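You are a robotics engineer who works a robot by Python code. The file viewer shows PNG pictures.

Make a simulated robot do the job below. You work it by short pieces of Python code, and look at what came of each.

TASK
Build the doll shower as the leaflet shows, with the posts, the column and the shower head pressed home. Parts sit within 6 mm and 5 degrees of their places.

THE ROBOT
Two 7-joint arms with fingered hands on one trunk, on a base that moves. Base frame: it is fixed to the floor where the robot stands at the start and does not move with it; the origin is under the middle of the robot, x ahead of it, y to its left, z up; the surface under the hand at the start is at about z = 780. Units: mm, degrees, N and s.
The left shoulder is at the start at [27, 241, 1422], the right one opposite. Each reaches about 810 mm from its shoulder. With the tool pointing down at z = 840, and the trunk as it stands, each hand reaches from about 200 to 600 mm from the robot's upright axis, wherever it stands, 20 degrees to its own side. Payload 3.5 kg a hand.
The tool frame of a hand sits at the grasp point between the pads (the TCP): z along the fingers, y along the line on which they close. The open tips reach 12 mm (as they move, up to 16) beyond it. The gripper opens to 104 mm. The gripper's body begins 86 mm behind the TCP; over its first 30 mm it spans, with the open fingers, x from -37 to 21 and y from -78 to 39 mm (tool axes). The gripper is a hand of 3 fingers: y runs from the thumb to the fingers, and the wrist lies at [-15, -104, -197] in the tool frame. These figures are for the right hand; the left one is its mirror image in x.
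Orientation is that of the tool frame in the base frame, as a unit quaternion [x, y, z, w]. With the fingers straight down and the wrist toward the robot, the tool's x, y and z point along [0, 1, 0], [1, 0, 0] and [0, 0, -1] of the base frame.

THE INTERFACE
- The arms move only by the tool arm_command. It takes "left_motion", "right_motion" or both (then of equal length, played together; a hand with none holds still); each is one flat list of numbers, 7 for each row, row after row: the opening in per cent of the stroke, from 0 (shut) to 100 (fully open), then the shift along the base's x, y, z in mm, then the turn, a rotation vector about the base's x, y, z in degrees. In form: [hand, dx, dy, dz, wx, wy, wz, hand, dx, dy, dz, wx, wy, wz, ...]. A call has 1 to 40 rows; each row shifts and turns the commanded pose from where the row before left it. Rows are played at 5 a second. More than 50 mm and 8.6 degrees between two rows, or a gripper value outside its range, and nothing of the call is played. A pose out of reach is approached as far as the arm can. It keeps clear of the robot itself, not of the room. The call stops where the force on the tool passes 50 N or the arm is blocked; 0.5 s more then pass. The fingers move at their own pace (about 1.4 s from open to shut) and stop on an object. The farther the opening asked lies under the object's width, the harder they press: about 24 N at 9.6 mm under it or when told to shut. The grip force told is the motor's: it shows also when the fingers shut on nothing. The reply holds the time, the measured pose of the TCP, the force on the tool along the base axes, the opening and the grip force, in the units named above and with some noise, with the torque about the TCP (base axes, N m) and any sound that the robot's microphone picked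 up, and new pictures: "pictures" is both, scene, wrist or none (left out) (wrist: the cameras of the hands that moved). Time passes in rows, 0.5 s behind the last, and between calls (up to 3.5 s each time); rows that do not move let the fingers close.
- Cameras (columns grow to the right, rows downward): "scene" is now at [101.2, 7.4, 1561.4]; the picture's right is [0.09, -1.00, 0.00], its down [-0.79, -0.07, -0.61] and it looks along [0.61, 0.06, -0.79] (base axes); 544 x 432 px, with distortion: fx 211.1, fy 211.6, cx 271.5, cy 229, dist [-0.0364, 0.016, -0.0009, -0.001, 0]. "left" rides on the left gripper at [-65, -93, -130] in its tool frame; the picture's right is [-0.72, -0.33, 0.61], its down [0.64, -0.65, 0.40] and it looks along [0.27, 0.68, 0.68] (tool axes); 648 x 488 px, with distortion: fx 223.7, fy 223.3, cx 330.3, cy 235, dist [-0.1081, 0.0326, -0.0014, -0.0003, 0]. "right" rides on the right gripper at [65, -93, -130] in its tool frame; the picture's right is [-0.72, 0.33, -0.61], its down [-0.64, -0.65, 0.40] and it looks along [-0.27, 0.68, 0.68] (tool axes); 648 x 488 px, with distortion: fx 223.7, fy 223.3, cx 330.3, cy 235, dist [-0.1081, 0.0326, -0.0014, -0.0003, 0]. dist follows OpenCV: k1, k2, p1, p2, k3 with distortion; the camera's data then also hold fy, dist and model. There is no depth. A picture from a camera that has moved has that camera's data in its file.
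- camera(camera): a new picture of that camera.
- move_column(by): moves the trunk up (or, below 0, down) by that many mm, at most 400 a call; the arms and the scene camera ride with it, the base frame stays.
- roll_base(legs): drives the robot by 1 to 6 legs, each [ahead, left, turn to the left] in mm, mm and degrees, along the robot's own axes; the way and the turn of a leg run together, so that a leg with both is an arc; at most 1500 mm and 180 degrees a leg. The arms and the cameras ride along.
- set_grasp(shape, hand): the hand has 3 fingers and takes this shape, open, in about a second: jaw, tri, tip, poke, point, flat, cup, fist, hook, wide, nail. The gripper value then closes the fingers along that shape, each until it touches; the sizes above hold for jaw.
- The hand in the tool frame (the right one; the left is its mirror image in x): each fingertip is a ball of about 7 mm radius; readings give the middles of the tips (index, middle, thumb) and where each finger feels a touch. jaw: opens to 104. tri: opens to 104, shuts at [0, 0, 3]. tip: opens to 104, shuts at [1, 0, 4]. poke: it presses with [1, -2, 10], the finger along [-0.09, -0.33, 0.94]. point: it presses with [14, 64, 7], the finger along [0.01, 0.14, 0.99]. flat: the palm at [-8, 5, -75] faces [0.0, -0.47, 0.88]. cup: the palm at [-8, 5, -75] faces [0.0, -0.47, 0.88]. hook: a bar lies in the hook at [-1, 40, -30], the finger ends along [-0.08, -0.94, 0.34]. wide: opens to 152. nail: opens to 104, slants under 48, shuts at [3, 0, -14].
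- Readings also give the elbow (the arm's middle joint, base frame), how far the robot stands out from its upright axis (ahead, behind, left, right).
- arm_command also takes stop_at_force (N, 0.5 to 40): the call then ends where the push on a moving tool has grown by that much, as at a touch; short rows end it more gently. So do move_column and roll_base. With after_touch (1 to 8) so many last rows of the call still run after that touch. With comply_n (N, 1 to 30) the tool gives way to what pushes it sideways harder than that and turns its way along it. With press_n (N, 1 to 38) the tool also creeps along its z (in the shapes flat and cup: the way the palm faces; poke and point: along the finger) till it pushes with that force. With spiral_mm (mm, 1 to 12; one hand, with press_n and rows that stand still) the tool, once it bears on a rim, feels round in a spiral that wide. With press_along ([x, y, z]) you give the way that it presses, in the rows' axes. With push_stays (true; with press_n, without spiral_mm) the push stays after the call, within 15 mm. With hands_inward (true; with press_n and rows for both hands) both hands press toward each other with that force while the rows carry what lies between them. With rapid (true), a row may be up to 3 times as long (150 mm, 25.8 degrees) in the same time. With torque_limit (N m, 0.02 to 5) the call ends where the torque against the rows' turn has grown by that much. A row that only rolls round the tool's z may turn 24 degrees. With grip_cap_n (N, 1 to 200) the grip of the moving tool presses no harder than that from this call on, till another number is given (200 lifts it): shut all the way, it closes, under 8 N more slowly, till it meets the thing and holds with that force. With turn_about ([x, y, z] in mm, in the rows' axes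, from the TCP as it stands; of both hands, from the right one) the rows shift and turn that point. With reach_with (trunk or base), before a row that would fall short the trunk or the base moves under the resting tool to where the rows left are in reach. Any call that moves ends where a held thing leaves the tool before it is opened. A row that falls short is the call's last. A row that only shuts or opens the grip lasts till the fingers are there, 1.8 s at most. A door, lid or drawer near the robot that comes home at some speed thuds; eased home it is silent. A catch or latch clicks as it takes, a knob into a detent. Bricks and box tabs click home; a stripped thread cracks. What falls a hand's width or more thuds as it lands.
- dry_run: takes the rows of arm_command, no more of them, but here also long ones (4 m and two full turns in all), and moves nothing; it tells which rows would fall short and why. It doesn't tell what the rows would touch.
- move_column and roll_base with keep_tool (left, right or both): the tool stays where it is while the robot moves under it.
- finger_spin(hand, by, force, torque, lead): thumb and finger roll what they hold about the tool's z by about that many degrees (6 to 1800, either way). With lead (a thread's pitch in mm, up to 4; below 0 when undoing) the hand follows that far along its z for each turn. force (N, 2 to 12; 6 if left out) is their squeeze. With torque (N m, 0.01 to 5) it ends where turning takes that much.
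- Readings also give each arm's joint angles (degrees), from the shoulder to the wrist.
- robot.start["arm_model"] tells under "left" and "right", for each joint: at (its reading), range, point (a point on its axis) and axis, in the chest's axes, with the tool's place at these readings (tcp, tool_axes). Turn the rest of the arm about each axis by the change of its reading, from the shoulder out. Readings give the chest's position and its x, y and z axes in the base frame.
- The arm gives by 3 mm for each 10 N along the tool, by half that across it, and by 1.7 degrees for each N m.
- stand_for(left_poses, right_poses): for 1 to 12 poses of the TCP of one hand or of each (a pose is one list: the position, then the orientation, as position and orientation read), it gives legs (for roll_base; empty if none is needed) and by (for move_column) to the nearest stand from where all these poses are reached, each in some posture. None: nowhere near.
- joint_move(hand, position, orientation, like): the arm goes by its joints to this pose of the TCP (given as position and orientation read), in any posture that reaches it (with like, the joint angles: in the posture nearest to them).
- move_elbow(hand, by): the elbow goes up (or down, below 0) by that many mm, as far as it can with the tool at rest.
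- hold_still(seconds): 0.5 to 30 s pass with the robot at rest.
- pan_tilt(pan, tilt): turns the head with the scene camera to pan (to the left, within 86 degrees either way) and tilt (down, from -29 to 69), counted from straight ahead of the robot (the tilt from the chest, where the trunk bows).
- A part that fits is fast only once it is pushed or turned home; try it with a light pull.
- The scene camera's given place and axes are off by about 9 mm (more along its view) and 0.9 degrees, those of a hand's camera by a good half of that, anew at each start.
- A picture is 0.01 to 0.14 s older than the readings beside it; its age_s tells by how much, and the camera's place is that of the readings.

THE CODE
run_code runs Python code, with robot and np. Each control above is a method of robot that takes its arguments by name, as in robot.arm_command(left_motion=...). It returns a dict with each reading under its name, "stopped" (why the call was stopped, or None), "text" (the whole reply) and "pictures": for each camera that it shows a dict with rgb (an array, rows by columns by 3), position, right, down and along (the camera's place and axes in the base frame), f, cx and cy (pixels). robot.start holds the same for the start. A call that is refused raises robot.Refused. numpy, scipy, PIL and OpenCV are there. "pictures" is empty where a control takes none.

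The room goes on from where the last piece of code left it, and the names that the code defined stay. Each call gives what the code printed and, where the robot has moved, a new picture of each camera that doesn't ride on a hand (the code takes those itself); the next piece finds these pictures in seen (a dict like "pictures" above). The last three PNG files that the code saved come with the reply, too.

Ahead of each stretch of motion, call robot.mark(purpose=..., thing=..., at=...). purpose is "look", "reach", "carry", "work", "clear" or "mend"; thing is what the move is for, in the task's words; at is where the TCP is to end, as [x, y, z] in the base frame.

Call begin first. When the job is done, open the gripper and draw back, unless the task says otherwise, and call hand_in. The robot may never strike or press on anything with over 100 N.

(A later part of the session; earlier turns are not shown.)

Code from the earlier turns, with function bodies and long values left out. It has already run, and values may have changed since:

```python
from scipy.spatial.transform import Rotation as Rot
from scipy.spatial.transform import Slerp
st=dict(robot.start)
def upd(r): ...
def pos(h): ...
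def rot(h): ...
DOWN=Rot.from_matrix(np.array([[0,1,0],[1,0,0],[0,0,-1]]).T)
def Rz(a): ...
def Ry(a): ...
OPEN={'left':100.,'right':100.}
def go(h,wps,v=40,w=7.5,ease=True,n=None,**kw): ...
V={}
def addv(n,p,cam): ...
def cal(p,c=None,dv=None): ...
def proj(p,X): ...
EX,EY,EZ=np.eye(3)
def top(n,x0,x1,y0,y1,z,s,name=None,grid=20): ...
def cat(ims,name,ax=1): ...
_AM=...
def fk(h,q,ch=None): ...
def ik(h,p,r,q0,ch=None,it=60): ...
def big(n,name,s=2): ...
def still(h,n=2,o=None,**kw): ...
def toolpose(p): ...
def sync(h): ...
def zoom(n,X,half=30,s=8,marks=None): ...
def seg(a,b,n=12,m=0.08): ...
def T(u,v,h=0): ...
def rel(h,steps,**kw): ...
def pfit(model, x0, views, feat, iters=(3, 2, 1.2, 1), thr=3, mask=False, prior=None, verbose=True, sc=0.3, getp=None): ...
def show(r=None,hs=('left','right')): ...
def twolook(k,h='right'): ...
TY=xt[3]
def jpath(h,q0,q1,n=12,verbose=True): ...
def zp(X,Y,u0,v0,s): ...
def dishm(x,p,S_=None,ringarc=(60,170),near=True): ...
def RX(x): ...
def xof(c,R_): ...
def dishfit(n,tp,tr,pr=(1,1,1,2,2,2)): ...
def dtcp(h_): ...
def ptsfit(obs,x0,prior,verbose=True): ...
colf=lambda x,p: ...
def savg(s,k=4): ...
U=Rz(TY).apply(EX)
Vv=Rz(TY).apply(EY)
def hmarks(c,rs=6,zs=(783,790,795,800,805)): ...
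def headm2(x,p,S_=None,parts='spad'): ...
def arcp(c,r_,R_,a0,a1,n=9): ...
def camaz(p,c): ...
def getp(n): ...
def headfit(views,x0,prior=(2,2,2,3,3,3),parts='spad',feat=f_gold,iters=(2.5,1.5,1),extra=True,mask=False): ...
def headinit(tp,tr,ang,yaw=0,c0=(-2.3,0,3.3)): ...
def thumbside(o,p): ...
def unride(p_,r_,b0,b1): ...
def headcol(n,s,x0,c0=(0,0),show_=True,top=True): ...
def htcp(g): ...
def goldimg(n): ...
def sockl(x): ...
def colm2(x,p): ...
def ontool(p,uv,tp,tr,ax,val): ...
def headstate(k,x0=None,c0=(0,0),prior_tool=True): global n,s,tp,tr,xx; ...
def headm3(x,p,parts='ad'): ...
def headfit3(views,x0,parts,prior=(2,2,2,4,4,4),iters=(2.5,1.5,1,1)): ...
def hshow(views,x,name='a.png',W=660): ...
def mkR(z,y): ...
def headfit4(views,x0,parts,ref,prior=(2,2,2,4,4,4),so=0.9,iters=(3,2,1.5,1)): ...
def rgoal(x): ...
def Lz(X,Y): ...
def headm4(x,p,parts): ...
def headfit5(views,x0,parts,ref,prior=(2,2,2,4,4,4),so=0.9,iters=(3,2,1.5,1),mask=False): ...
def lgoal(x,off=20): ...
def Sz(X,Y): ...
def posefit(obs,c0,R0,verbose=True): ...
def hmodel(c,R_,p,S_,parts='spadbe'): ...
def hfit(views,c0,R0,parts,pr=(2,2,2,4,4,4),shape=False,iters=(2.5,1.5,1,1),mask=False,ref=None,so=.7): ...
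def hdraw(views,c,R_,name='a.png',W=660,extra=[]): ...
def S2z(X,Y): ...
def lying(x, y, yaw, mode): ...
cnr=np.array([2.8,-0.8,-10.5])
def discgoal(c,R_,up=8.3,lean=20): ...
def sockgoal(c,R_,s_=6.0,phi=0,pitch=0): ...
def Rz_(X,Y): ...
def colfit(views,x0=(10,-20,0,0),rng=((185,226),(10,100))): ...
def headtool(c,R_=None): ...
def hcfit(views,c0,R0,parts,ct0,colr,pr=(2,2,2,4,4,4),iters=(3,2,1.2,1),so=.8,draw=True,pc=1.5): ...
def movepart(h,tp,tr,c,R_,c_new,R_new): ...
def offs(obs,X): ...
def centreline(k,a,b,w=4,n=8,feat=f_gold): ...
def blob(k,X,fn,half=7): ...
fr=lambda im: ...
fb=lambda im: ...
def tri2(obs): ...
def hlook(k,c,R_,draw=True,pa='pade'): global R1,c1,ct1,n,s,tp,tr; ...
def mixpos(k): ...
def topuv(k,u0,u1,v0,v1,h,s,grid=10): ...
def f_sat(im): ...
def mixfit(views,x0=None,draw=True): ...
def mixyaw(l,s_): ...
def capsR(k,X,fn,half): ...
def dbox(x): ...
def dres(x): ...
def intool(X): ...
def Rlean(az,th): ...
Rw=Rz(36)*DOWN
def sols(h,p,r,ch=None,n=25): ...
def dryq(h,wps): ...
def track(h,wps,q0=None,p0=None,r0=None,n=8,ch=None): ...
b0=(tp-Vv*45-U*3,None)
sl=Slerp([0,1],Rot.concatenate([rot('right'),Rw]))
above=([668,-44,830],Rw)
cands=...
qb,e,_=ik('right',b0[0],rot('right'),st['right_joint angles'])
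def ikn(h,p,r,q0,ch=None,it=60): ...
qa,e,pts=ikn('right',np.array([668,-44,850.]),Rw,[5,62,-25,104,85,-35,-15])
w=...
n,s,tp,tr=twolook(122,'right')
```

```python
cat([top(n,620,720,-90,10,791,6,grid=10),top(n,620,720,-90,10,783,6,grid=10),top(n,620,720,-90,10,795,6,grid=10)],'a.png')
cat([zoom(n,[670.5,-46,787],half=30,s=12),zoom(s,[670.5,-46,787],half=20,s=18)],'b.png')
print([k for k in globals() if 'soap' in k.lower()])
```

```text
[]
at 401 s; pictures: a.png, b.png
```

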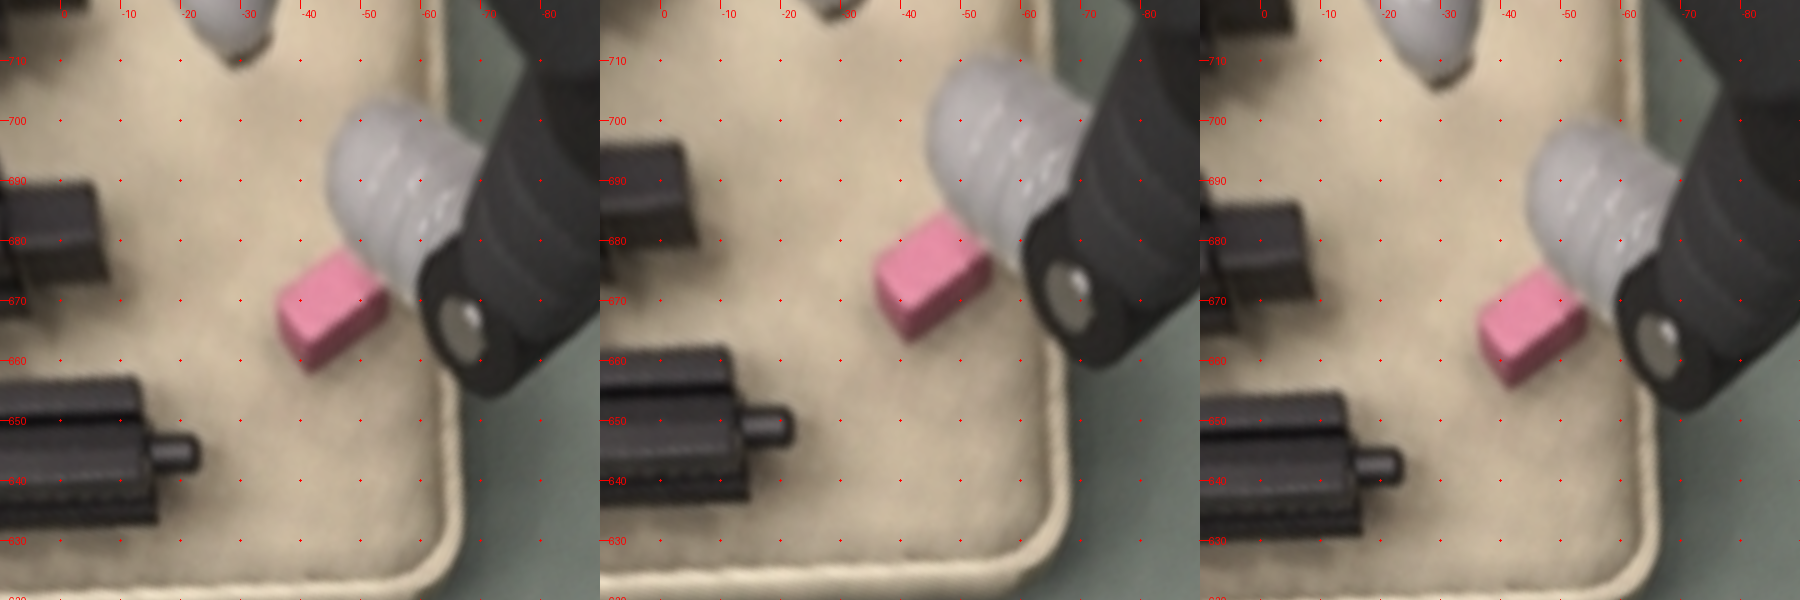

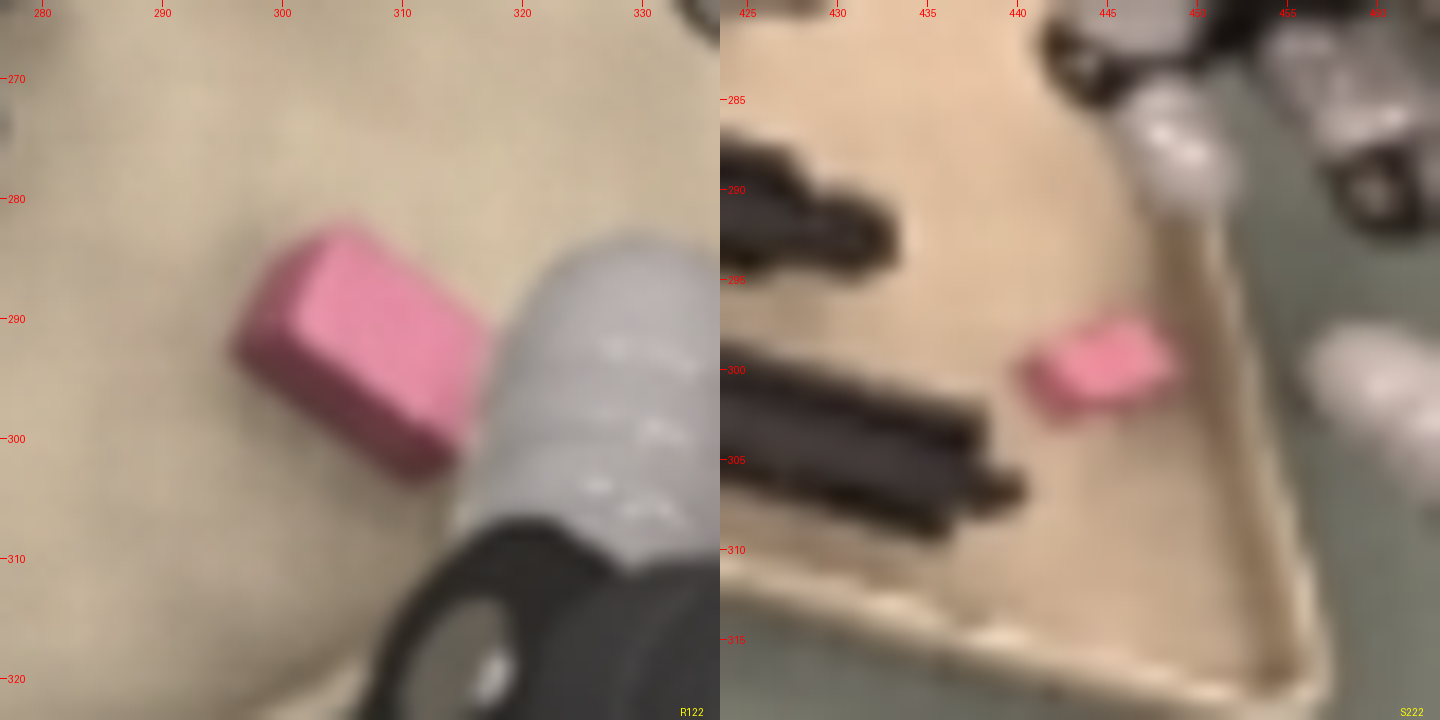

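```python
sp=np.array([670.5,-45.2,787.]); Rw=Rz(16)*DOWN
print(cnr)
pg=sp-Rw.apply(cnr); print(pg)
for Pm,az in [((570,110,781),36),((590,60,781),36),((570,110,781),16),((560,60,781),50)]:
    Pm=np.array(Pm,float); Rs=Rz(az)*DOWN
    seq=[(pg+[0,0,15],Rw),(pg,Rw),(pg+[0,0,50],Rw),([600,-20,835],None),(Pm+[0,0,20],Rs),(Pm,Rs),(Pm+[0,0,25],Rs),(Pm+[0,0,25],Rlean(az-45,24)),(Pm+[0,0,10],Rlean(az,48)),(Pm,None),(Pm+[0,0,40],None),(T(-30,-110,150),Rlean(TY+8,62)),(T(0,2,190),Rlean(TY,68)),(T(45,2,177),Rlean(TY,68))]
    print(Pm,az,dryq('right',seq))
track('right',seq)
```

```text
[  2.8  -0.8 -10.5]
[672.04 -47.67 776.5 ]
[570. 110. 781.] 36 right hand would fall short: row 12, 13, 14 (row 12: joint 4 at its end (1 is at the shoulder); short by 94.0 mm and 10.0 degrees; another posture of the arm reaches the last pose; with reach_with the robot looks for a place from 
[590.  60. 781.] 36 right hand would fall short: row 12, 13, 14 (row 12: joint 4 at its end (1 is at the shoulder); short by 101.0 mm and 9.0 degrees; another posture of the arm reaches the last pose; with reach_with the robot looks for a place from 
[570. 110. 781.] 16 right hand would fall short: row 12, 13, 14 (row 12: joint 4 at its end (1 is at the shoulder); short by 116.0 mm and 7.0 degrees; another posture of the arm reaches the last pose; with reach_with the robot looks for a place from 
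[560.  60. 781.] 50 right hand would fall short: row 12, 13, 14 (row 12: joint 4 at its end (1 is at the shoulder); short by 96.0 mm and 12.0 degrees; another posture of the arm reaches the last pose; with reach_with the robot looks for a place from 
    [672. -48. 792.] [ 43.  87. -78. 106.  31. -20.  58.] e 0 elb [ 395. -200. 1173.]
    [672. -48. 776.] [ 31.  85. -68. 103.  29. -20.  59.] e 0 elb [ 397. -198. 1160.]
    [672. -48. 826.] [ 29.  91. -60. 110.  40. -23.  52.] e 0 elb [ 386. -205. 1194.]
    [600. -20. 835.] [ 27.  99. -68. 127.  10. -28.  83.] e 0 elb [ 369. -210. 1229.]
    [560.  60. 801.] [ 16.  89. -58. 126.  31. -18.  33.] e 0 elb [ 385. -205. 1181.]
    [560.  60. 781.] [ 13.  86. -57. 122.  29. -17.  33.] e 0 elb [ 385. -203. 1163.]
    [560.  60. 806.] [ 13.  90. -54. 126.  32. -18.  33.] e 0 elb [ 384. -205. 1185.]
    [560.  60. 806.] [  3.  92. -48. 123. 103.  -7. -88.] e 0 elb [ 384. -206. 1192.]
    [560.  60. 791.] [ -20.   50.    9.   98.  111.  -74. -159.] e 11 elb [ 291. -159. 1023.]
    [560.  60. 781.] [ -16.   40.   15.   97.  101.  -84. -158.] e 0 elb [ 279. -125.  985.]
    [560.  60. 821.] [ -18.   42.   19.  104.  103.  -86. -152.] e 0 elb [ 275. -136.  996.]
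    [535. 311. 953.] [-17.  14. -24. 143.  16. -58. -84.] e 103 elb [212.   0. 926.]
    [553. 426. 993.] [  9.   3. -54. 136. -23. -67. -57.] e 89 elb [317.  98. 904.]
    [598. 431. 980.] [ 22.  11. -55. 130. -16. -65. -44.] e 0 elb [391.  74. 919.]
at 401 s; pictures: scene
```

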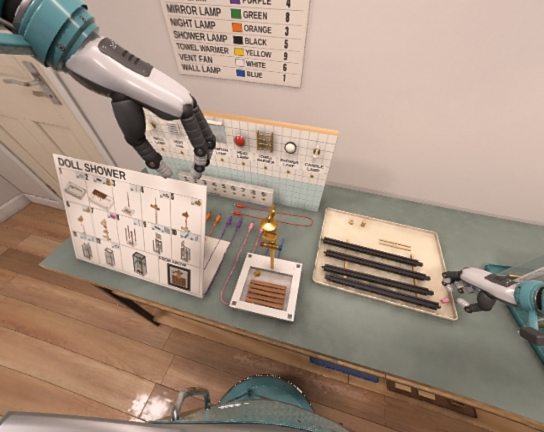

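```python
robot.mark(purpose='reach',thing='soap',at=list(map(float,pg)))
r=upd(robot.move_column(by=100,keep_tool='both')); show(); print(st['chest position'],st['chest axes'],st['right_elbow'],st['left_elbow'],r['stopped'])
sync('right'); print(pos('right'))
for Pm,az in [((570,110,781),36),((590,60,781),36),((570,110,781),16),((570,160,781),16)]:
    Pm=np.array(Pm,float); Rs=Rz(az)*DOWN
    seq=[(pg+[0,0,15],Rw),(pg,Rw),(pg+[0,0,50],Rw),([600,-20,835],None),(Pm+[0,0,20],Rs),(Pm,Rs),(Pm+[0,0,25],Rs),(Pm+[0,0,25],Rlean(az-45,24)),(Pm+[0,0,10],Rlean(az,48)),(Pm,None),(Pm+[0,0,40],None),(T(-10,-110,150),Rlean(TY+8,62)),(T(10,2,190),Rlean(TY,68)),(T(45,2,177),Rlean(TY,68))]
    print(Pm,az,dryq('right',seq))
track('right',seq)
```

```text
t 403.3 stopped None
left [ 520.1  542.9 1161.5] rv [  0.08  -0.08 -59.87] F [0.0, -1.1, 0.9] M [0.0, 0.01, -0.01] w 25.0 gf 0.1 J [88.8, 57.7, -73.8, 119.0, 101.9, -65.8, -13.5]
right [669.3 -44.8 820. ] rv [ 0.25 -0.25 36.25] F [-0.6, 0.1, -1.0] M [0.02, 0.02, 0.0] w 18.0 gf 0.2 J [51.7, 73.5, -97.3, 81.9, 134.3, -7.5, -59.0]
[193.6, 304.6, 1307.6] [[0.9684, 0.2418, -0.0612], [-0.2423, 0.9702, 0.0], [0.0594, 0.0149, 0.9981]] [421.7, -174.4, 1228.2] [275.8, 822.9, 1299.0] None
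[667.89 -43.51 819.61]
[570. 110. 781.] 36 every row is in reach
[590.  60. 781.] 36 every row is in reach
[570. 110. 781.] 16 every row is in reach
[570. 160. 781.] 16 every row is in reach
    [672. -48. 792.] [  71.   66. -131.   84.  150.   15.  -47.] e 0 elb [ 457. -152. 1235.]
    [672. -48. 776.] [  65.   65. -125.   80.  147.   14.  -45.] e 0 elb [ 456. -148. 1220.]
    [672. -48. 826.] [  85.   69. -142.   91.  159.   16.  -55.] e 0 elb [ 454. -162. 1266.]
    [600. -20. 835.] [  75.   79. -132.  109.  163.   27.  -72.] e 14 elb [ 410. -190. 1263.]
    [570. 160. 801.] [  50.   54. -106.  113.  163.   58.  -80.] e 83 elb [ 463. -110. 1163.]
    [570. 160. 781.] [ 35.  53. -89. 109. 163.  55. -89.] e 83 elb [ 429. -114. 1131.]
    [570. 160. 806.] [ 36.  55. -88. 115. 163.  58. -91.] e 91 elb [ 430. -123. 1142.]
    [570. 160. 806.] [  52.   55. -111.  113.  162.   47. -118.] e 78 elb [ 461. -116. 1169.]
    [570. 160. 791.] [ 28.  60. -88.  98.  80.  16. -95.] e 0 elb [ 402. -147. 1148.]
    [570. 160. 781.] [ 16.  58. -72.  95.  61.  11. -82.] e 0 elb [ 375. -146. 1128.]
    [570. 160. 821.] [  4.  60. -55. 105.  55.   1. -78.] e 0 elb [ 349. -163. 1137.]
    [555. 313. 953.] [-12.  26. -31. 129.  13. -33. -72.] e 0 elb [ 252.  -52. 1033.]
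    [563. 427. 993.] [ -2.   5. -46. 119. -22. -42. -55.] e 0 elb [ 266.   70. 1003.]
    [598. 431. 980.] [ 11.  12. -53. 113. -23. -43. -39.] e 0 elb [ 337.   51. 1012.]
at 403 s; pictures: scene
```

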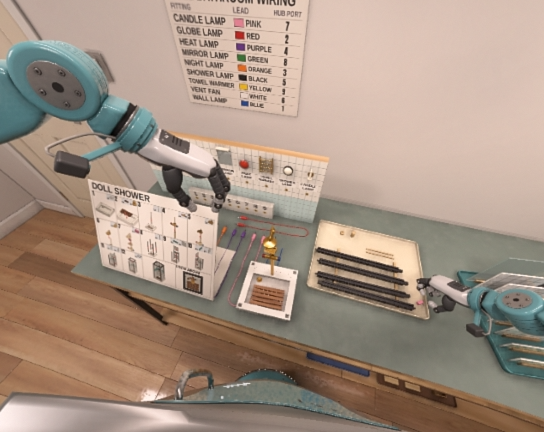

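```python
r=upd(robot.move_elbow(hand='right',by=-110)); show(hs=['right']); print(st['right_elbow'],r['stopped'])
sync('right')
Pm=np.array([570,110,781.]); az=26; Rs=Rz(az)*DOWN
seq=[(pg+[0,0,15],Rw),(pg,Rw),(pg+[0,0,50],Rw),([600,-20,835],None),(Pm+[0,0,20],Rs),(Pm,Rs),(Pm+[0,0,25],Rs),(Pm+[0,0,25],Rlean(az-45,24)),(Pm+[0,0,10],Rlean(az,48)),(Pm,None),(Pm+[0,0,40],None),(T(-10,-110,150),Rlean(TY+8,62)),(T(10,2,190),Rlean(TY,68)),(T(45,2,177),Rlean(TY,68))]
print(dryq('right',seq)); track('right',seq)
r=go('right',[(pg+[0,0,19],Rw,17)],v=12,w=6)
p=sync('right'); addv('R123',p,'right'); n='R123'; tp,tr=pos('right'),rot('right'); print(tp)
cat([top(n,620,720,-90,10,791,6,grid=10),zoom(n,sp,half=50,s=6)],'a.png')
```

```text
t 405.6 stopped None
right [669.3 -44.9 820.4] rv [ 0.16 -0.16 36.1 ] F [0.5, -0.9, 0.7] M [0.03, 0.0, -0.01] w 17.9 gf 0.1 J [-3.0, 53.1, -8.6, 81.7, 77.0, -39.1, -37.4]
[334.6, -153.7, 1119.5] None
every row is in reach
    [672. -48. 792.] [ -5.  45.  -6.  83.  49. -36.  -5.] e 0 elb [ 318. -130. 1091.]
    [672. -48. 776.] [ -4.  45.  -8.  80.  50. -33.  -6.] e 0 elb [ 323. -126. 1089.]
    [672. -48. 826.] [ -8.  51.  -4.  91.  48. -38.   2.] e 0 elb [ 317. -150. 1111.]
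    [600. -20. 835.] [-26.  47.   5. 108.  36. -41.  13.] e 0 elb [ 253. -156. 1115.]
    [570. 110. 801.] [-16.  35. -13. 111.  19. -46.  15.] e 0 elb [ 256. -101. 1062.]
    [570. 110. 781.] [-14.  38. -18. 107.  17. -41.  19.] e 0 elb [ 267. -105. 1065.]
    [570. 110. 806.] [-13.  43. -20. 112.  16. -44.  26.] e 0 elb [ 280. -125. 1082.]
    [570. 110. 806.] [ -2.  59. -43. 111.  10. -24.   1.] e 0 elb [ 334. -164. 1135.]
    [570. 110. 791.] [  9.  63. -61.  90.  -8.  22. -18.] e 0 elb [ 362. -165. 1149.]
    [570. 110. 781.] [  8.  61. -60.  88. -10.  23. -18.] e 0 elb [ 359. -160. 1141.]
    [570. 110. 821.] [  8.  68. -59.  97. -10.  19. -14.] e 0 elb [ 360. -178. 1171.]
    [555. 313. 953.] [  7.  44. -56. 129. -16. -33. -26.] e 0 elb [ 348.  -99. 1073.]
    [563. 427. 993.] [ 12.  15. -60. 119. -29. -50. -32.] e 0 elb [ 342.   38. 1015.]
    [598. 431. 980.] [ 17.  16. -60. 113. -26. -46. -29.] e 0 elb [ 369.   39. 1023.]
t 407.1 stopped None
right [674.4 -48.6 795.5] rv [-0.41 -0.08 16.01] F [0.8, 0.9, 0.1] M [0.01, 0.03, -0.03] w 17.9 gf 0.1 J [-5.2, 45.5, -5.1, 83.9, 48.3, -36.4, -4.4]
[672.64 -49.71 795.11]
at 407 s; pictures: scene, a.png
```

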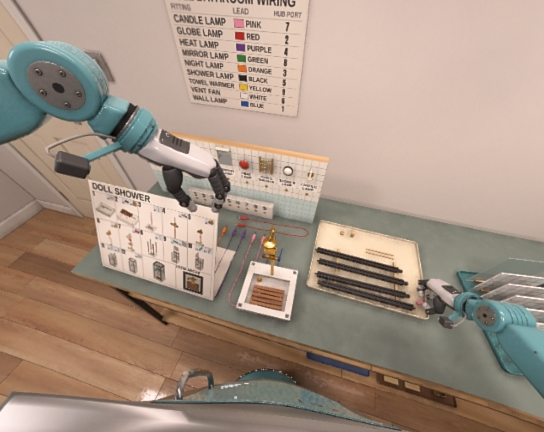

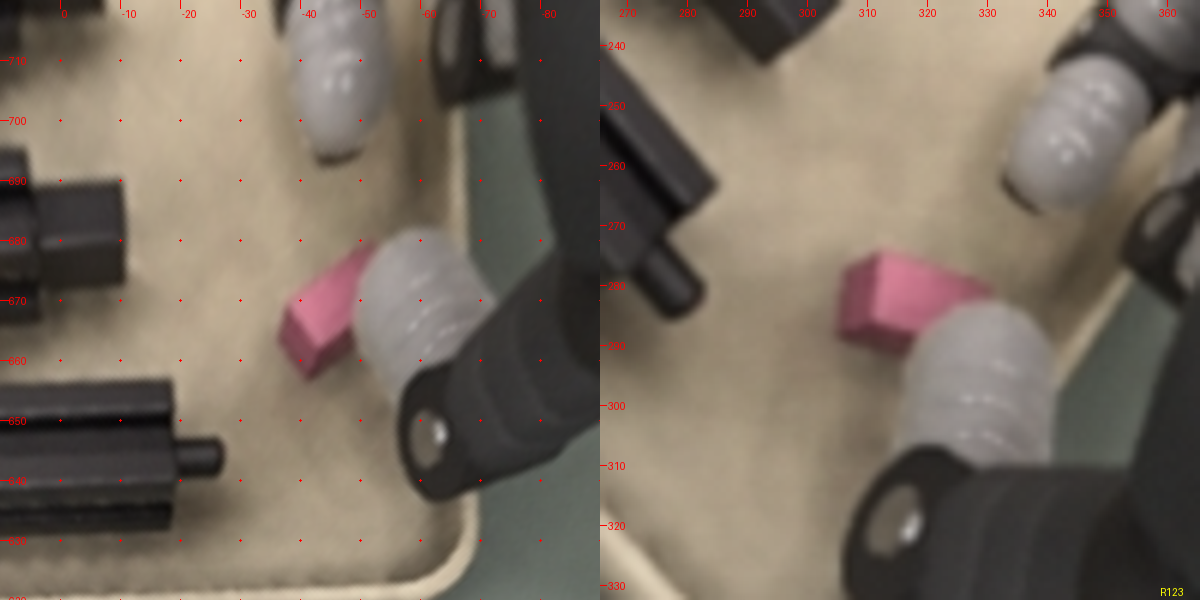

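```python
r=rel('right',[(0,-0.3,-5),(0,0,-5),(0,0,-3)]+[(0,0,-1.5)]*5,stop_at_force=2.3)
p=sync('right'); addv('R124',p,'right'); n='R124'; tp,tr=pos('right'),rot('right'); print(tp)
cat([top(n,620,720,-90,10,791,6,grid=10),zoom(n,sp,half=50,s=6)],'a.png')
```

```text
t 408.7 stopped stopped in row 6 (right hand): the force on the tool changed by as much as was asked; the commanded pose now lies on the row's line, as far along as the tool got
right [673.3 -48.2 782.5] rv [-0.49  0.   16.01] F [0.0, 0.8, -0.1] M [-0.01, 0.02, -0.01] w 17.9 gf 0.0 J [-4.0, 44.4, -6.4, 81.0, 48.7, -34.7, -6.1]
  !! stopped in row 6 (right hand): the force on the tool changed by as much as was asked; the commanded pose now lies on the row's line, as far along as the tool got
  touch right [None, None, [-4.7, -39.4, -12.7]] tips [[2.4, 15.7, -13.3], [-8.7, -3.8, -46.4], [3.5, -16.7, -14.5]]
[672.27 -47.34 781.75]
at 409 s; pictures: scene, a.png
```

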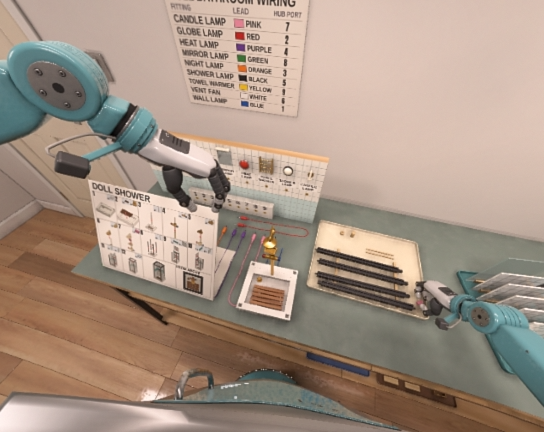

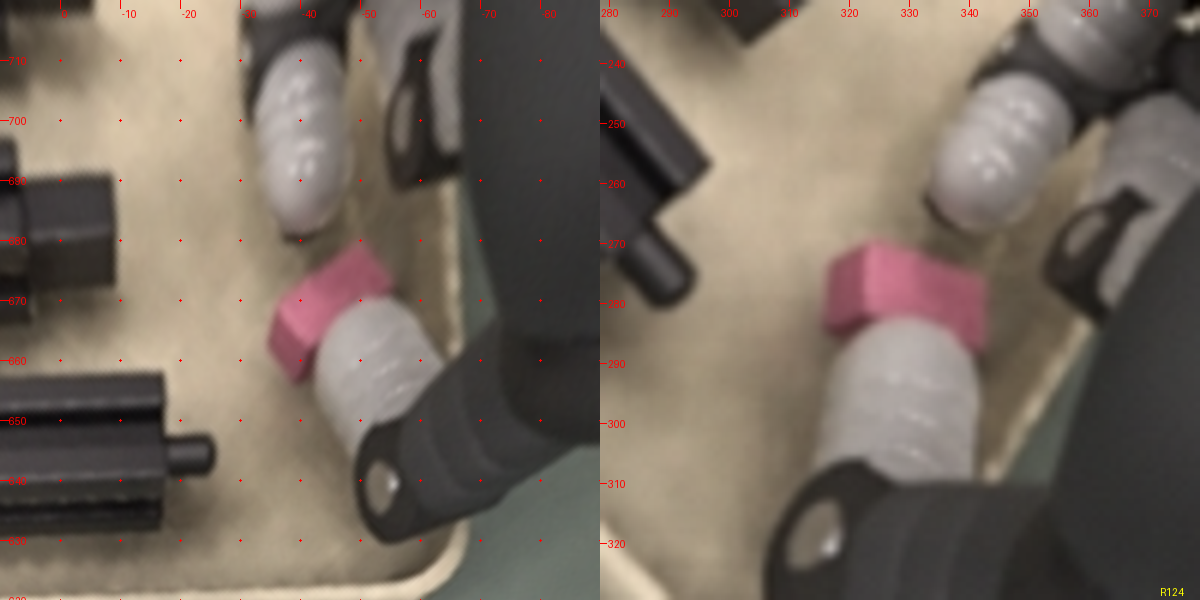

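```python
sp=np.array([670.3,-45.0,787.])
Rw=Rz(6)*Ry(4)*DOWN; pg=sp+[0,1.5,0]-Rw.apply(cnr); print(pg-tp)
r=go('right',[(pg+[0,0,6],Rw,16.5)],v=4,w=5)
r=rel('right',[(0,0,-1.5)]*5,stop_at_force=2.3)
p=sync('right'); addv('R125',p,'right'); n='R125'; tp,tr=pos('right'),rot('right'); print(tp)
cat([top(n,620,720,-90,10,791,6,grid=10),zoom(n,sp,half=50,s=6)],'a.png')
```

```text
[-1.61  1.06 -5.28]
t 409.8 stopped None
right [671.5 -49.  783.6] rv [-0.24  3.81  6.  ] F [0.4, -0.1, -0.3] M [0.04, -0.01, 0.03] w 17.3 gf 0.1 J [-3.1, 40.0, -2.8, 83.2, 35.9, -43.4, 8.2]
t 411.4 stopped stopped in row 5 (right hand): the force on the tool changed by as much as was asked; the commanded pose now lies on the row's line, as far along as the tool got
right [673.1 -47.6 779.2] rv [-0.16  3.73  6.  ] F [0.1, -0.2, -0.4] M [0.0, 0.0, -0.02] w 17.5 gf 0.1 J [-2.7, 39.6, -3.2, 82.2, 36.0, -42.7, 7.7]
  !! stopped in row 5 (right hand): the force on the tool changed by as much as was asked; the commanded pose now lies on the row's line, as far along as the tool got
  touch right [[4.3, 20.2, -6.2], None, None] tips [[2.8, 15.8, -14.5], [-8.7, -3.8, -46.4], [2.0, -16.8, -14.6]]
[671.76 -48.17 777.54]
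at 411 s; pictures: scene, a.png
```

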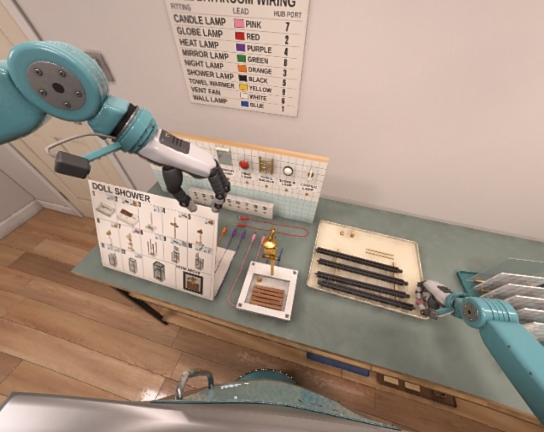

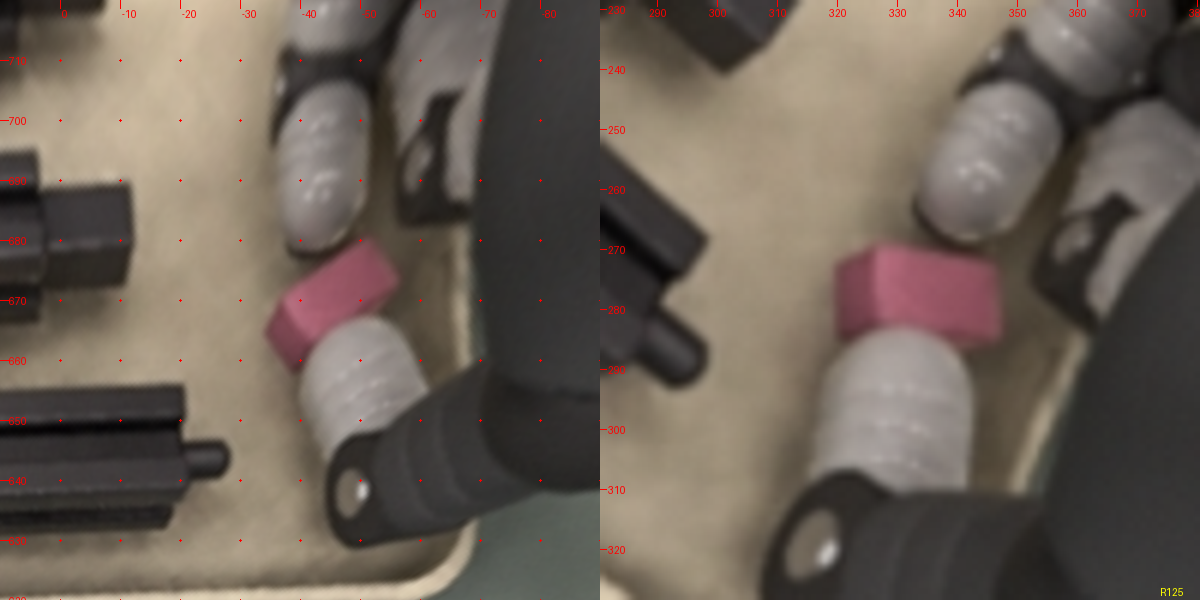

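```python
robot.mark(purpose='carry',thing='soap',at=[570,110,778])
r=still('right',3,o=0,grip_cap_n=5,press_n=2,press_along=[0,0,-1])
r=rel('right',[(0,0,5)]*3)
p=sync('right'); addv('R126',p,'right'); n='R126'; tp,tr=pos('right'),rot('right'); print(tp)
cat([zoom('R125',[333,278],half=30,s=10),zoom(n,[333,278],half=30,s=10)],'a.png')
```

```text
t 413.3 stopped None
right [673.1 -47.1 778.9] rv [-0.16  3.57  5.92] F [-0.1, -1.0, 2.7] M [0.04, -0.01, 0.02] w 5.8 gf 5.3 J [-2.7, 39.6, -3.2, 82.2, 35.9, -42.6, 7.7]
  touch right [[2.6, 6.0, -10.1], None, [2.3, -7.1, -13.8]] tips [[3.3, 9.0, -13.2], [-8.6, -2.5, -55.6], [2.5, -12.6, -15.0]]
t 414.2 stopped None
right [671.4 -48.4 792.3] rv [-0.16  3.73  5.92] F [0.3, -0.2, 0.6] M [0.0, -0.02, 0.02] w 5.3 gf 5.5 J [-3.8, 40.7, -2.1, 85.5, 35.8, -45.0, 9.3]
  touch right [[2.1, 3.2, -11.7], None, [2.8, -6.6, -13.4]] tips [[3.3, 9.0, -13.2], [-8.2, -3.0, -57.4], [3.0, -11.9, -15.0]]
[671.63 -47.56 791.53]
at 414 s; pictures: scene, a.png
```

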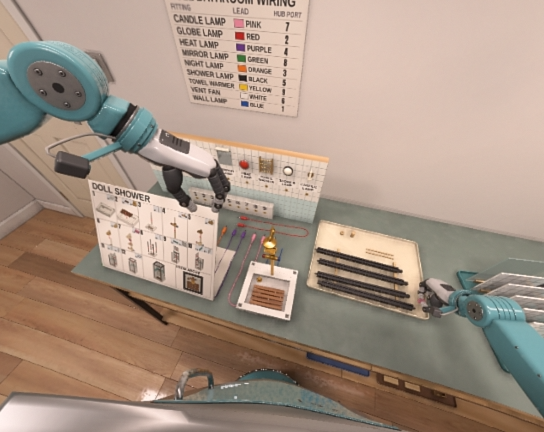

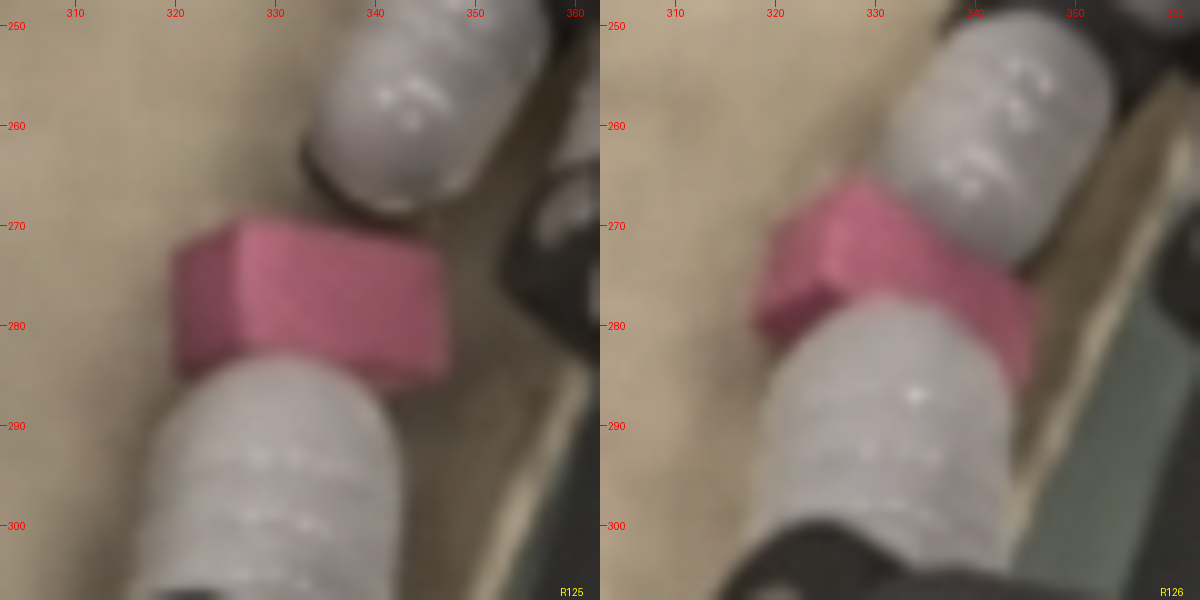

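```python
from scipy.spatial import ConvexHull
def f_pink(im):
    im=im.astype('f4'); return np.clip((im[...,0]+im[...,2]*0.6-1.6*im[...,1])/(im.sum(-1)+30),0,0.12)*1000
def boxc(c,R_,d): return np.array([c+R_.apply([a*d[0]/2,b*d[1]/2,e*d[2]/2]) for a in(-1,1) for b in(-1,1) for e in(-1,1)])
BE=[(i,j) for i in range(8) for j in range(i+1,8) if bin(i^j).count('1')==1]
def boxlines(c,R_,d): C=boxc(c,R_,d); return [C[[i,j]] for i,j in BE]
def boxfit(views,c0,R0,d0,pr=(2,2,2,5,5,10),prd=(.01,.01,.01),feat=None,iters=(3,2,1.2,1),excl=None,thr=12):
    hs={}
    for k in views:
        v=ConvexHull(proj(cal(k),boxc(c0,R0,d0))).vertices; hs[k]=[(v[i],v[(i+1)%len(v)]) for i in range(len(v))]
    def gp(k): p=dict(cal(k)); p['nm']=k; return p
    def md(x,p):
        R_=Rot.from_rotvec(np.radians(x[3:6]))*R0; C=boxc(x[:3],R_,x[6:9]); out=[]
        for m,(i,j) in enumerate(hs[p['nm']]):
            if excl and m in excl: continue
            out.append((seg(C[i]+(C[j]-C[i])*.15,C[i]+(C[j]-C[i])*.85,10),x[None,:3]))
        return out
    x=pfit(md,np.r_[c0,0,0,0,d0],views,feat or f_pink,iters=iters,thr=thr,prior=list(pr)+list(prd),getp=gp)
    return x[:3],Rot.from_rotvec(np.radians(x[3:6]))*R0,x[6:9]
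c_,R_,SD=boxfit(['R125'],np.array([671,-46.8,787.]),Rz(-53),np.array([16.5,9,8.]),pr=(2,2,.2,.1,.1,6),prd=(1,1,1))
tp5,tr5=toolpose(V['R125'])
c0=tp+tr.apply(tr5.inv().apply(c_-tp5))
c2,R2,_=boxfit(['R126'],c0,Rz(-23)*R_,SD,pr=(1.5,1.5,.7,4,4,10),iters=(2.5,2,1.2,1))
cat([zoom('R125',[333,278],half=30,s=10,marks=boxlines(c_,R_,SD)),zoom('R126',[333,278],half=30,s=10,marks=boxlines(c2,R2,SD))],'a.png')
print(SD,tr.inv().apply(c2-tp),(tr.inv()*R2).as_matrix())
```

```text
fit [671.58 -46.76 787.02  -0.01   0.     1.72  17.13  10.9   10.85] sd [0.16 0.11 0.2  0.1  0.1  1.1  0.36 0.21 0.46] n 50 med 0.12
fit [669.82 -45.07 801.53   0.33   0.3   -1.08  17.13  10.9   10.85] sd [0.4  0.21 0.51 2.77 2.19 1.82 0.01 0.01 0.01] n 39 med 0.25
[17.13 10.9  10.85] [ 2.68 -2.17 -9.87] [[-0.99  0.15 -0.  ]
 [ 0.15  0.99 -0.06]
 [-0.   -0.06 -1.  ]]
at 414 s; pictures: a.png
```

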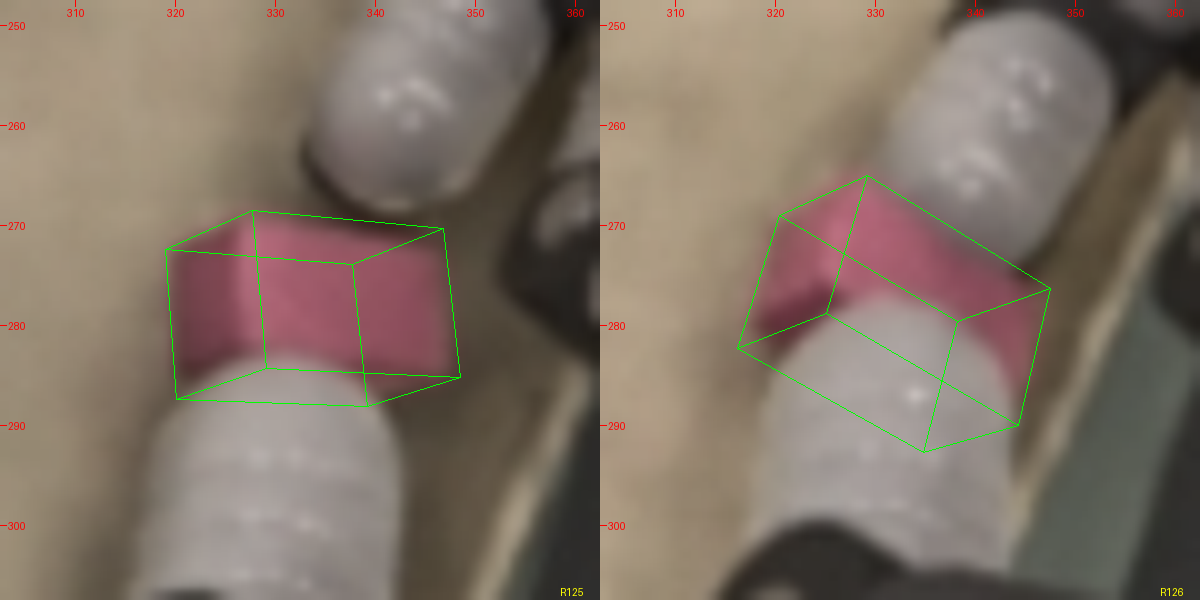

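```python
soap_t=(tr.inv().apply(c2-tp),tr.inv()*R2)
Rs=Rz(17)*Ry(4)*DOWN; Pm=np.array([565,120,775.3])
w=[(tp+[-3,0,22],None,None,15),([600,-25,828],None),([570,70,805],Rs),(Pm+[0,0,7],Rs,None,20)]
print(dryq('right',w))
r=go('right',w,v=35,w=6)
r=rel('right',[(0,0,-1.5)]*7,stop_at_force=2.3)
p=sync('right'); addv('R127',p,'right'); tp,tr=pos('right'),rot('right'); print(tp)
cat([zoom('R127',[333,278],half=30,s=10),zoom('R127',[333,278],half=100,s=3)],'a.png')
```

```text
every row is in reach
t 416.9 stopped None
right [565.5 120.7 784.6] rv [-0.24  3.99 17.01] F [-0.1, -0.4, 0.4] M [-0.01, -0.06, 0.01] w 5.2 gf 5.1 J [-14.6, 25.8, -11.2, 109.1, 10.5, -53.5, 18.7]
  touch right [[2.4, 2.9, -12.3], None, [2.2, -7.2, -14.1]] tips [[3.3, 9.0, -13.2], [-8.2, -3.0, -57.4], [3.0, -11.9, -15.0]]
t 418.6 stopped None
right [566.  120.3 774.2] rv [-0.24  3.99 17.01] F [-0.4, -0.6, 1.0] M [-0.01, 0.02, -0.03] w 5.9 gf 5.3 J [-14.2, 25.4, -11.5, 106.9, 10.4, -51.7, 18.4]
  touch right [[1.9, 4.1, -12.2], None, [3.2, -7.3, -15.0]] tips [[4.6, 8.3, -14.1], [-8.2, -3.0, -57.4], [3.2, -12.9, -14.6]]
[565.18 119.61 773.51]
at 419 s; pictures: scene, a.png
```

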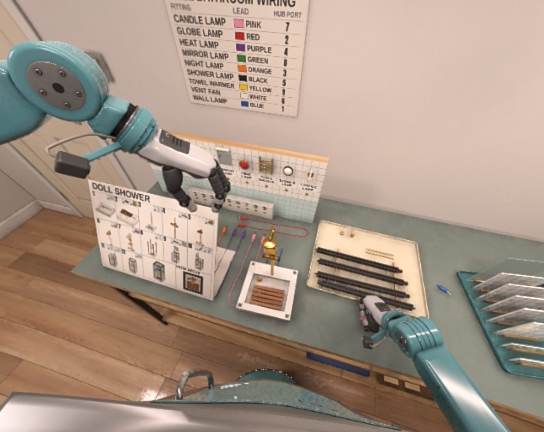

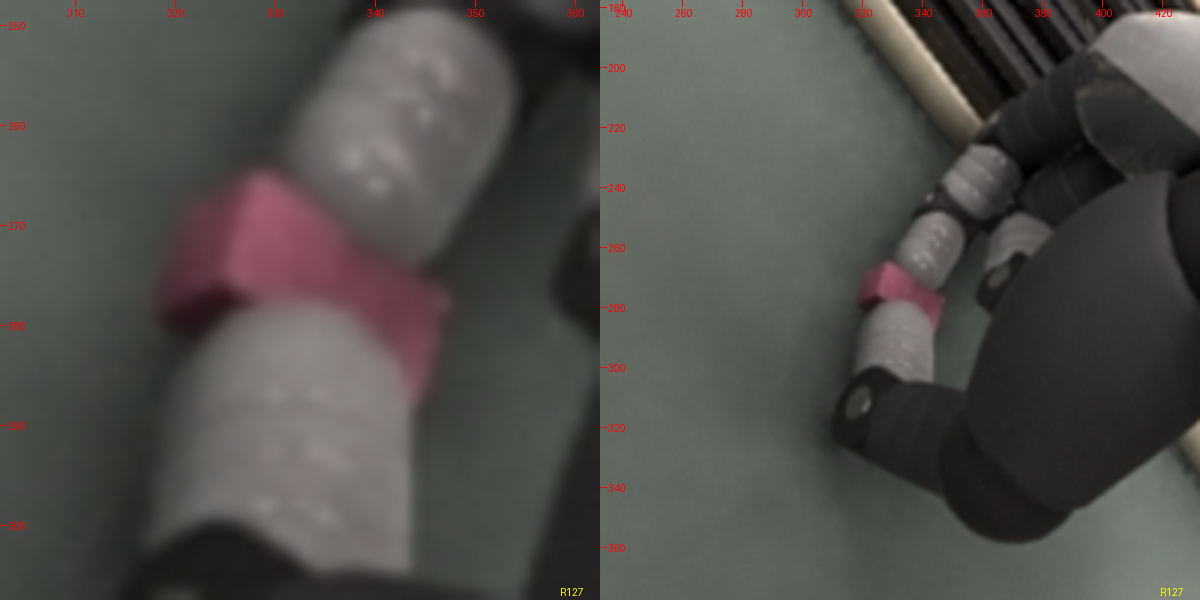

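```python
sp=tp+tr.apply(soap_t[0]); sp[2]=785.0; Rsp=tr*soap_t[1]; azs=np.degrees(np.arctan2(*Rsp.apply(EX)[1::-1]))%180; print(sp,azs)
Re=Rlean(azs-90,45); mide=np.array([3.0,-1.0,-14.0])
pe=np.r_[sp[:2],788.6]-Re.apply(mide); print(pe)
robot.mark(purpose='reach',thing='soap',at=list(map(float,pe)))
OPEN['right']=14; r=rel('right',[(0,0,0.7)])
sync('right'); p0=pos('right'); sl=Slerp([0,1],Rot.concatenate([rot('right'),Re]))
w=[(p0+[0,0,15],None,18,8),(np.r_[sp[:2],810]-sl(.5).apply(mide),sl(.5),24),(pe+[0,0,16],Re,26)]
print(dryq('right',w))
r=go('right',w,v=20,w=7.5)
p=sync('right'); addv('R128',p,'right'); n='R128'; tp,tr=pos('right'),rot('right'); print(tp)
cat([top(n,530,600,85,155,789.3,8,grid=10),zoom(n,sp,half=35,s=8,marks=boxlines(sp,Rz(azs),[16,9.5,8.6]))],'a.png'); big(n,'b.png',1.5)
```

```text
[563.03 121.69 785.  ] 115.53060680048449
[573.44 127.77 780.82]
t 419.9 stopped None
right [566.  119.3 773.1] rv [-0.24  3.99 17.01] F [-0.3, -0.2, 1.0] M [0.01, -0.01, -0.03] w 14.3 gf 0.0 J [-14.3, 25.4, -11.5, 106.9, 10.3, -51.7, 18.4]
  touch right [[5.8, 17.4, -6.9], None, None] tips [[3.7, 12.8, -14.2], [-8.2, -3.0, -57.4], [3.1, -14.3, -14.9]]
every row is in reach
t 423.9 stopped None
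right [573.6 127.7 796.7] rv [-28.75 -45.28 108.78] F [1.0, -0.5, -0.3] M [-0.02, 0.01, -0.01] w 26.2 gf 0.0 J [22.1, 64.3, -75.8, 93.4, -0.1, 16.6, -20.4]
[574.62 128.42 797.04]
at 424 s; pictures: scene, a.png, b.png
```

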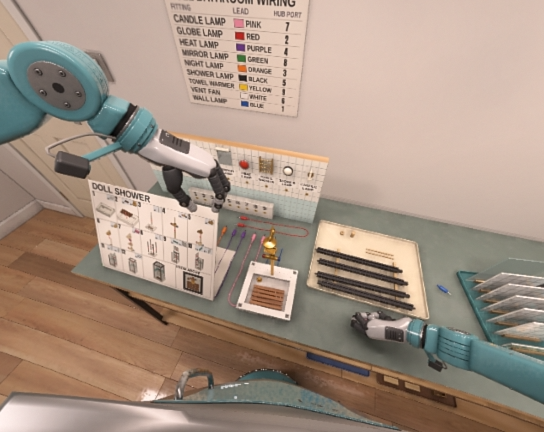

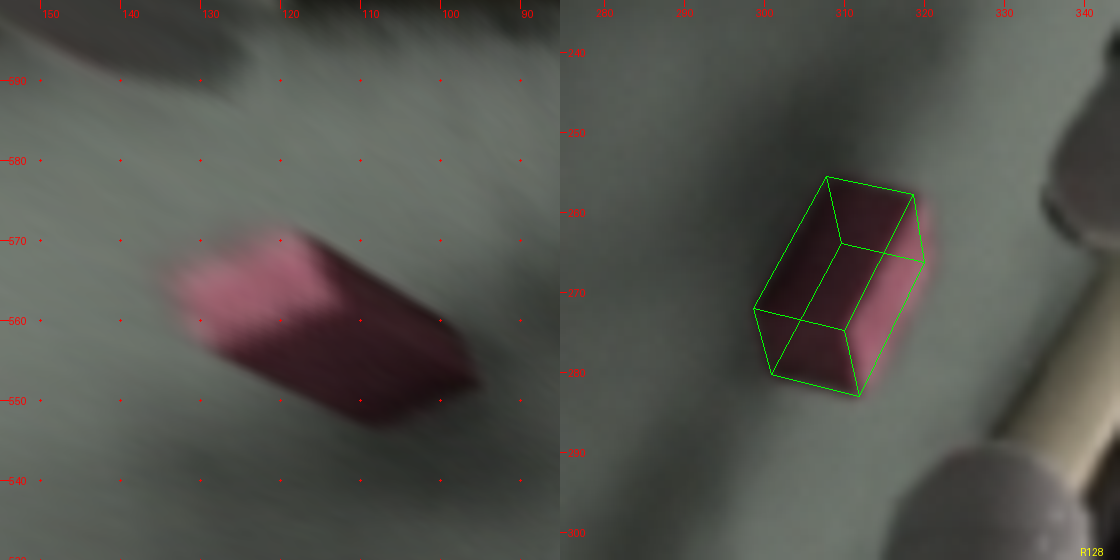

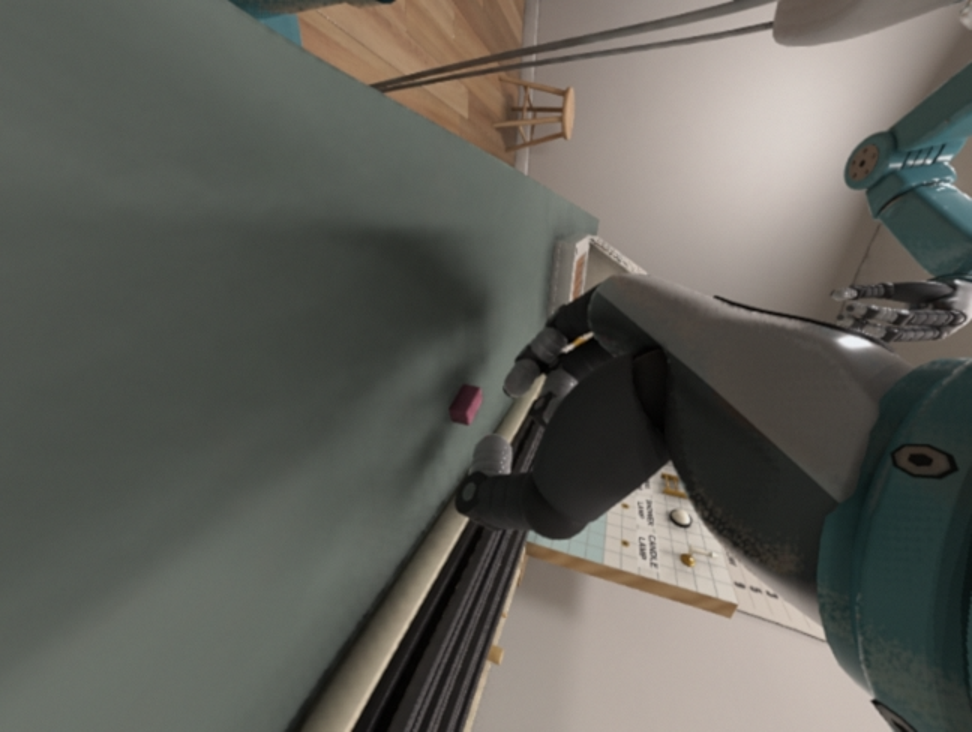

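```python
r=rel('right',[(-0.3,-0.2,-5),(0,0,-5),(0,0,-3)]+[(0,0,-1.3)]*6,stop_at_force=2.3)
p=sync('right'); addv('R129',p,'right'); n='R129'; tp,tr=pos('right'),rot('right'); print(tp, tr.inv().apply(sp-tp))
cat([zoom(n,sp,half=35,s=8,marks=boxlines(sp,Rz(azs),[16,9.5,8.6])),zoom(n,sp,half=70,s=4)],'a.png')
```

```text
t 426.2 stopped stopped in row 9 (right hand): the force on the tool changed by as much as was asked; the commanded pose now lies on the row's line, as far along as the tool got
right [574.  127.9 779.3] rv [-28.75 -45.28 108.78] F [0.1, -0.1, 0.8] M [0.02, -0.01, 0.0] w 26.9 gf 0.2 J [20.9, 61.5, -75.1, 89.2, -0.2, 18.2, -21.5]
  !! stopped in row 9 (right hand): the force on the tool changed by as much as was asked; the commanded pose now lies on the row's line, as far along as the tool got
  touch right [[6.5, 16.7, -5.9], None, None] tips [[2.6, 20.5, -14.3], [-8.4, -4.4, -47.4], [1.5, -21.2, -15.5]]
[574.26 128.8  780.17] [  5.87  -1.56 -12.78]
at 426 s; pictures: scene, a.png
```

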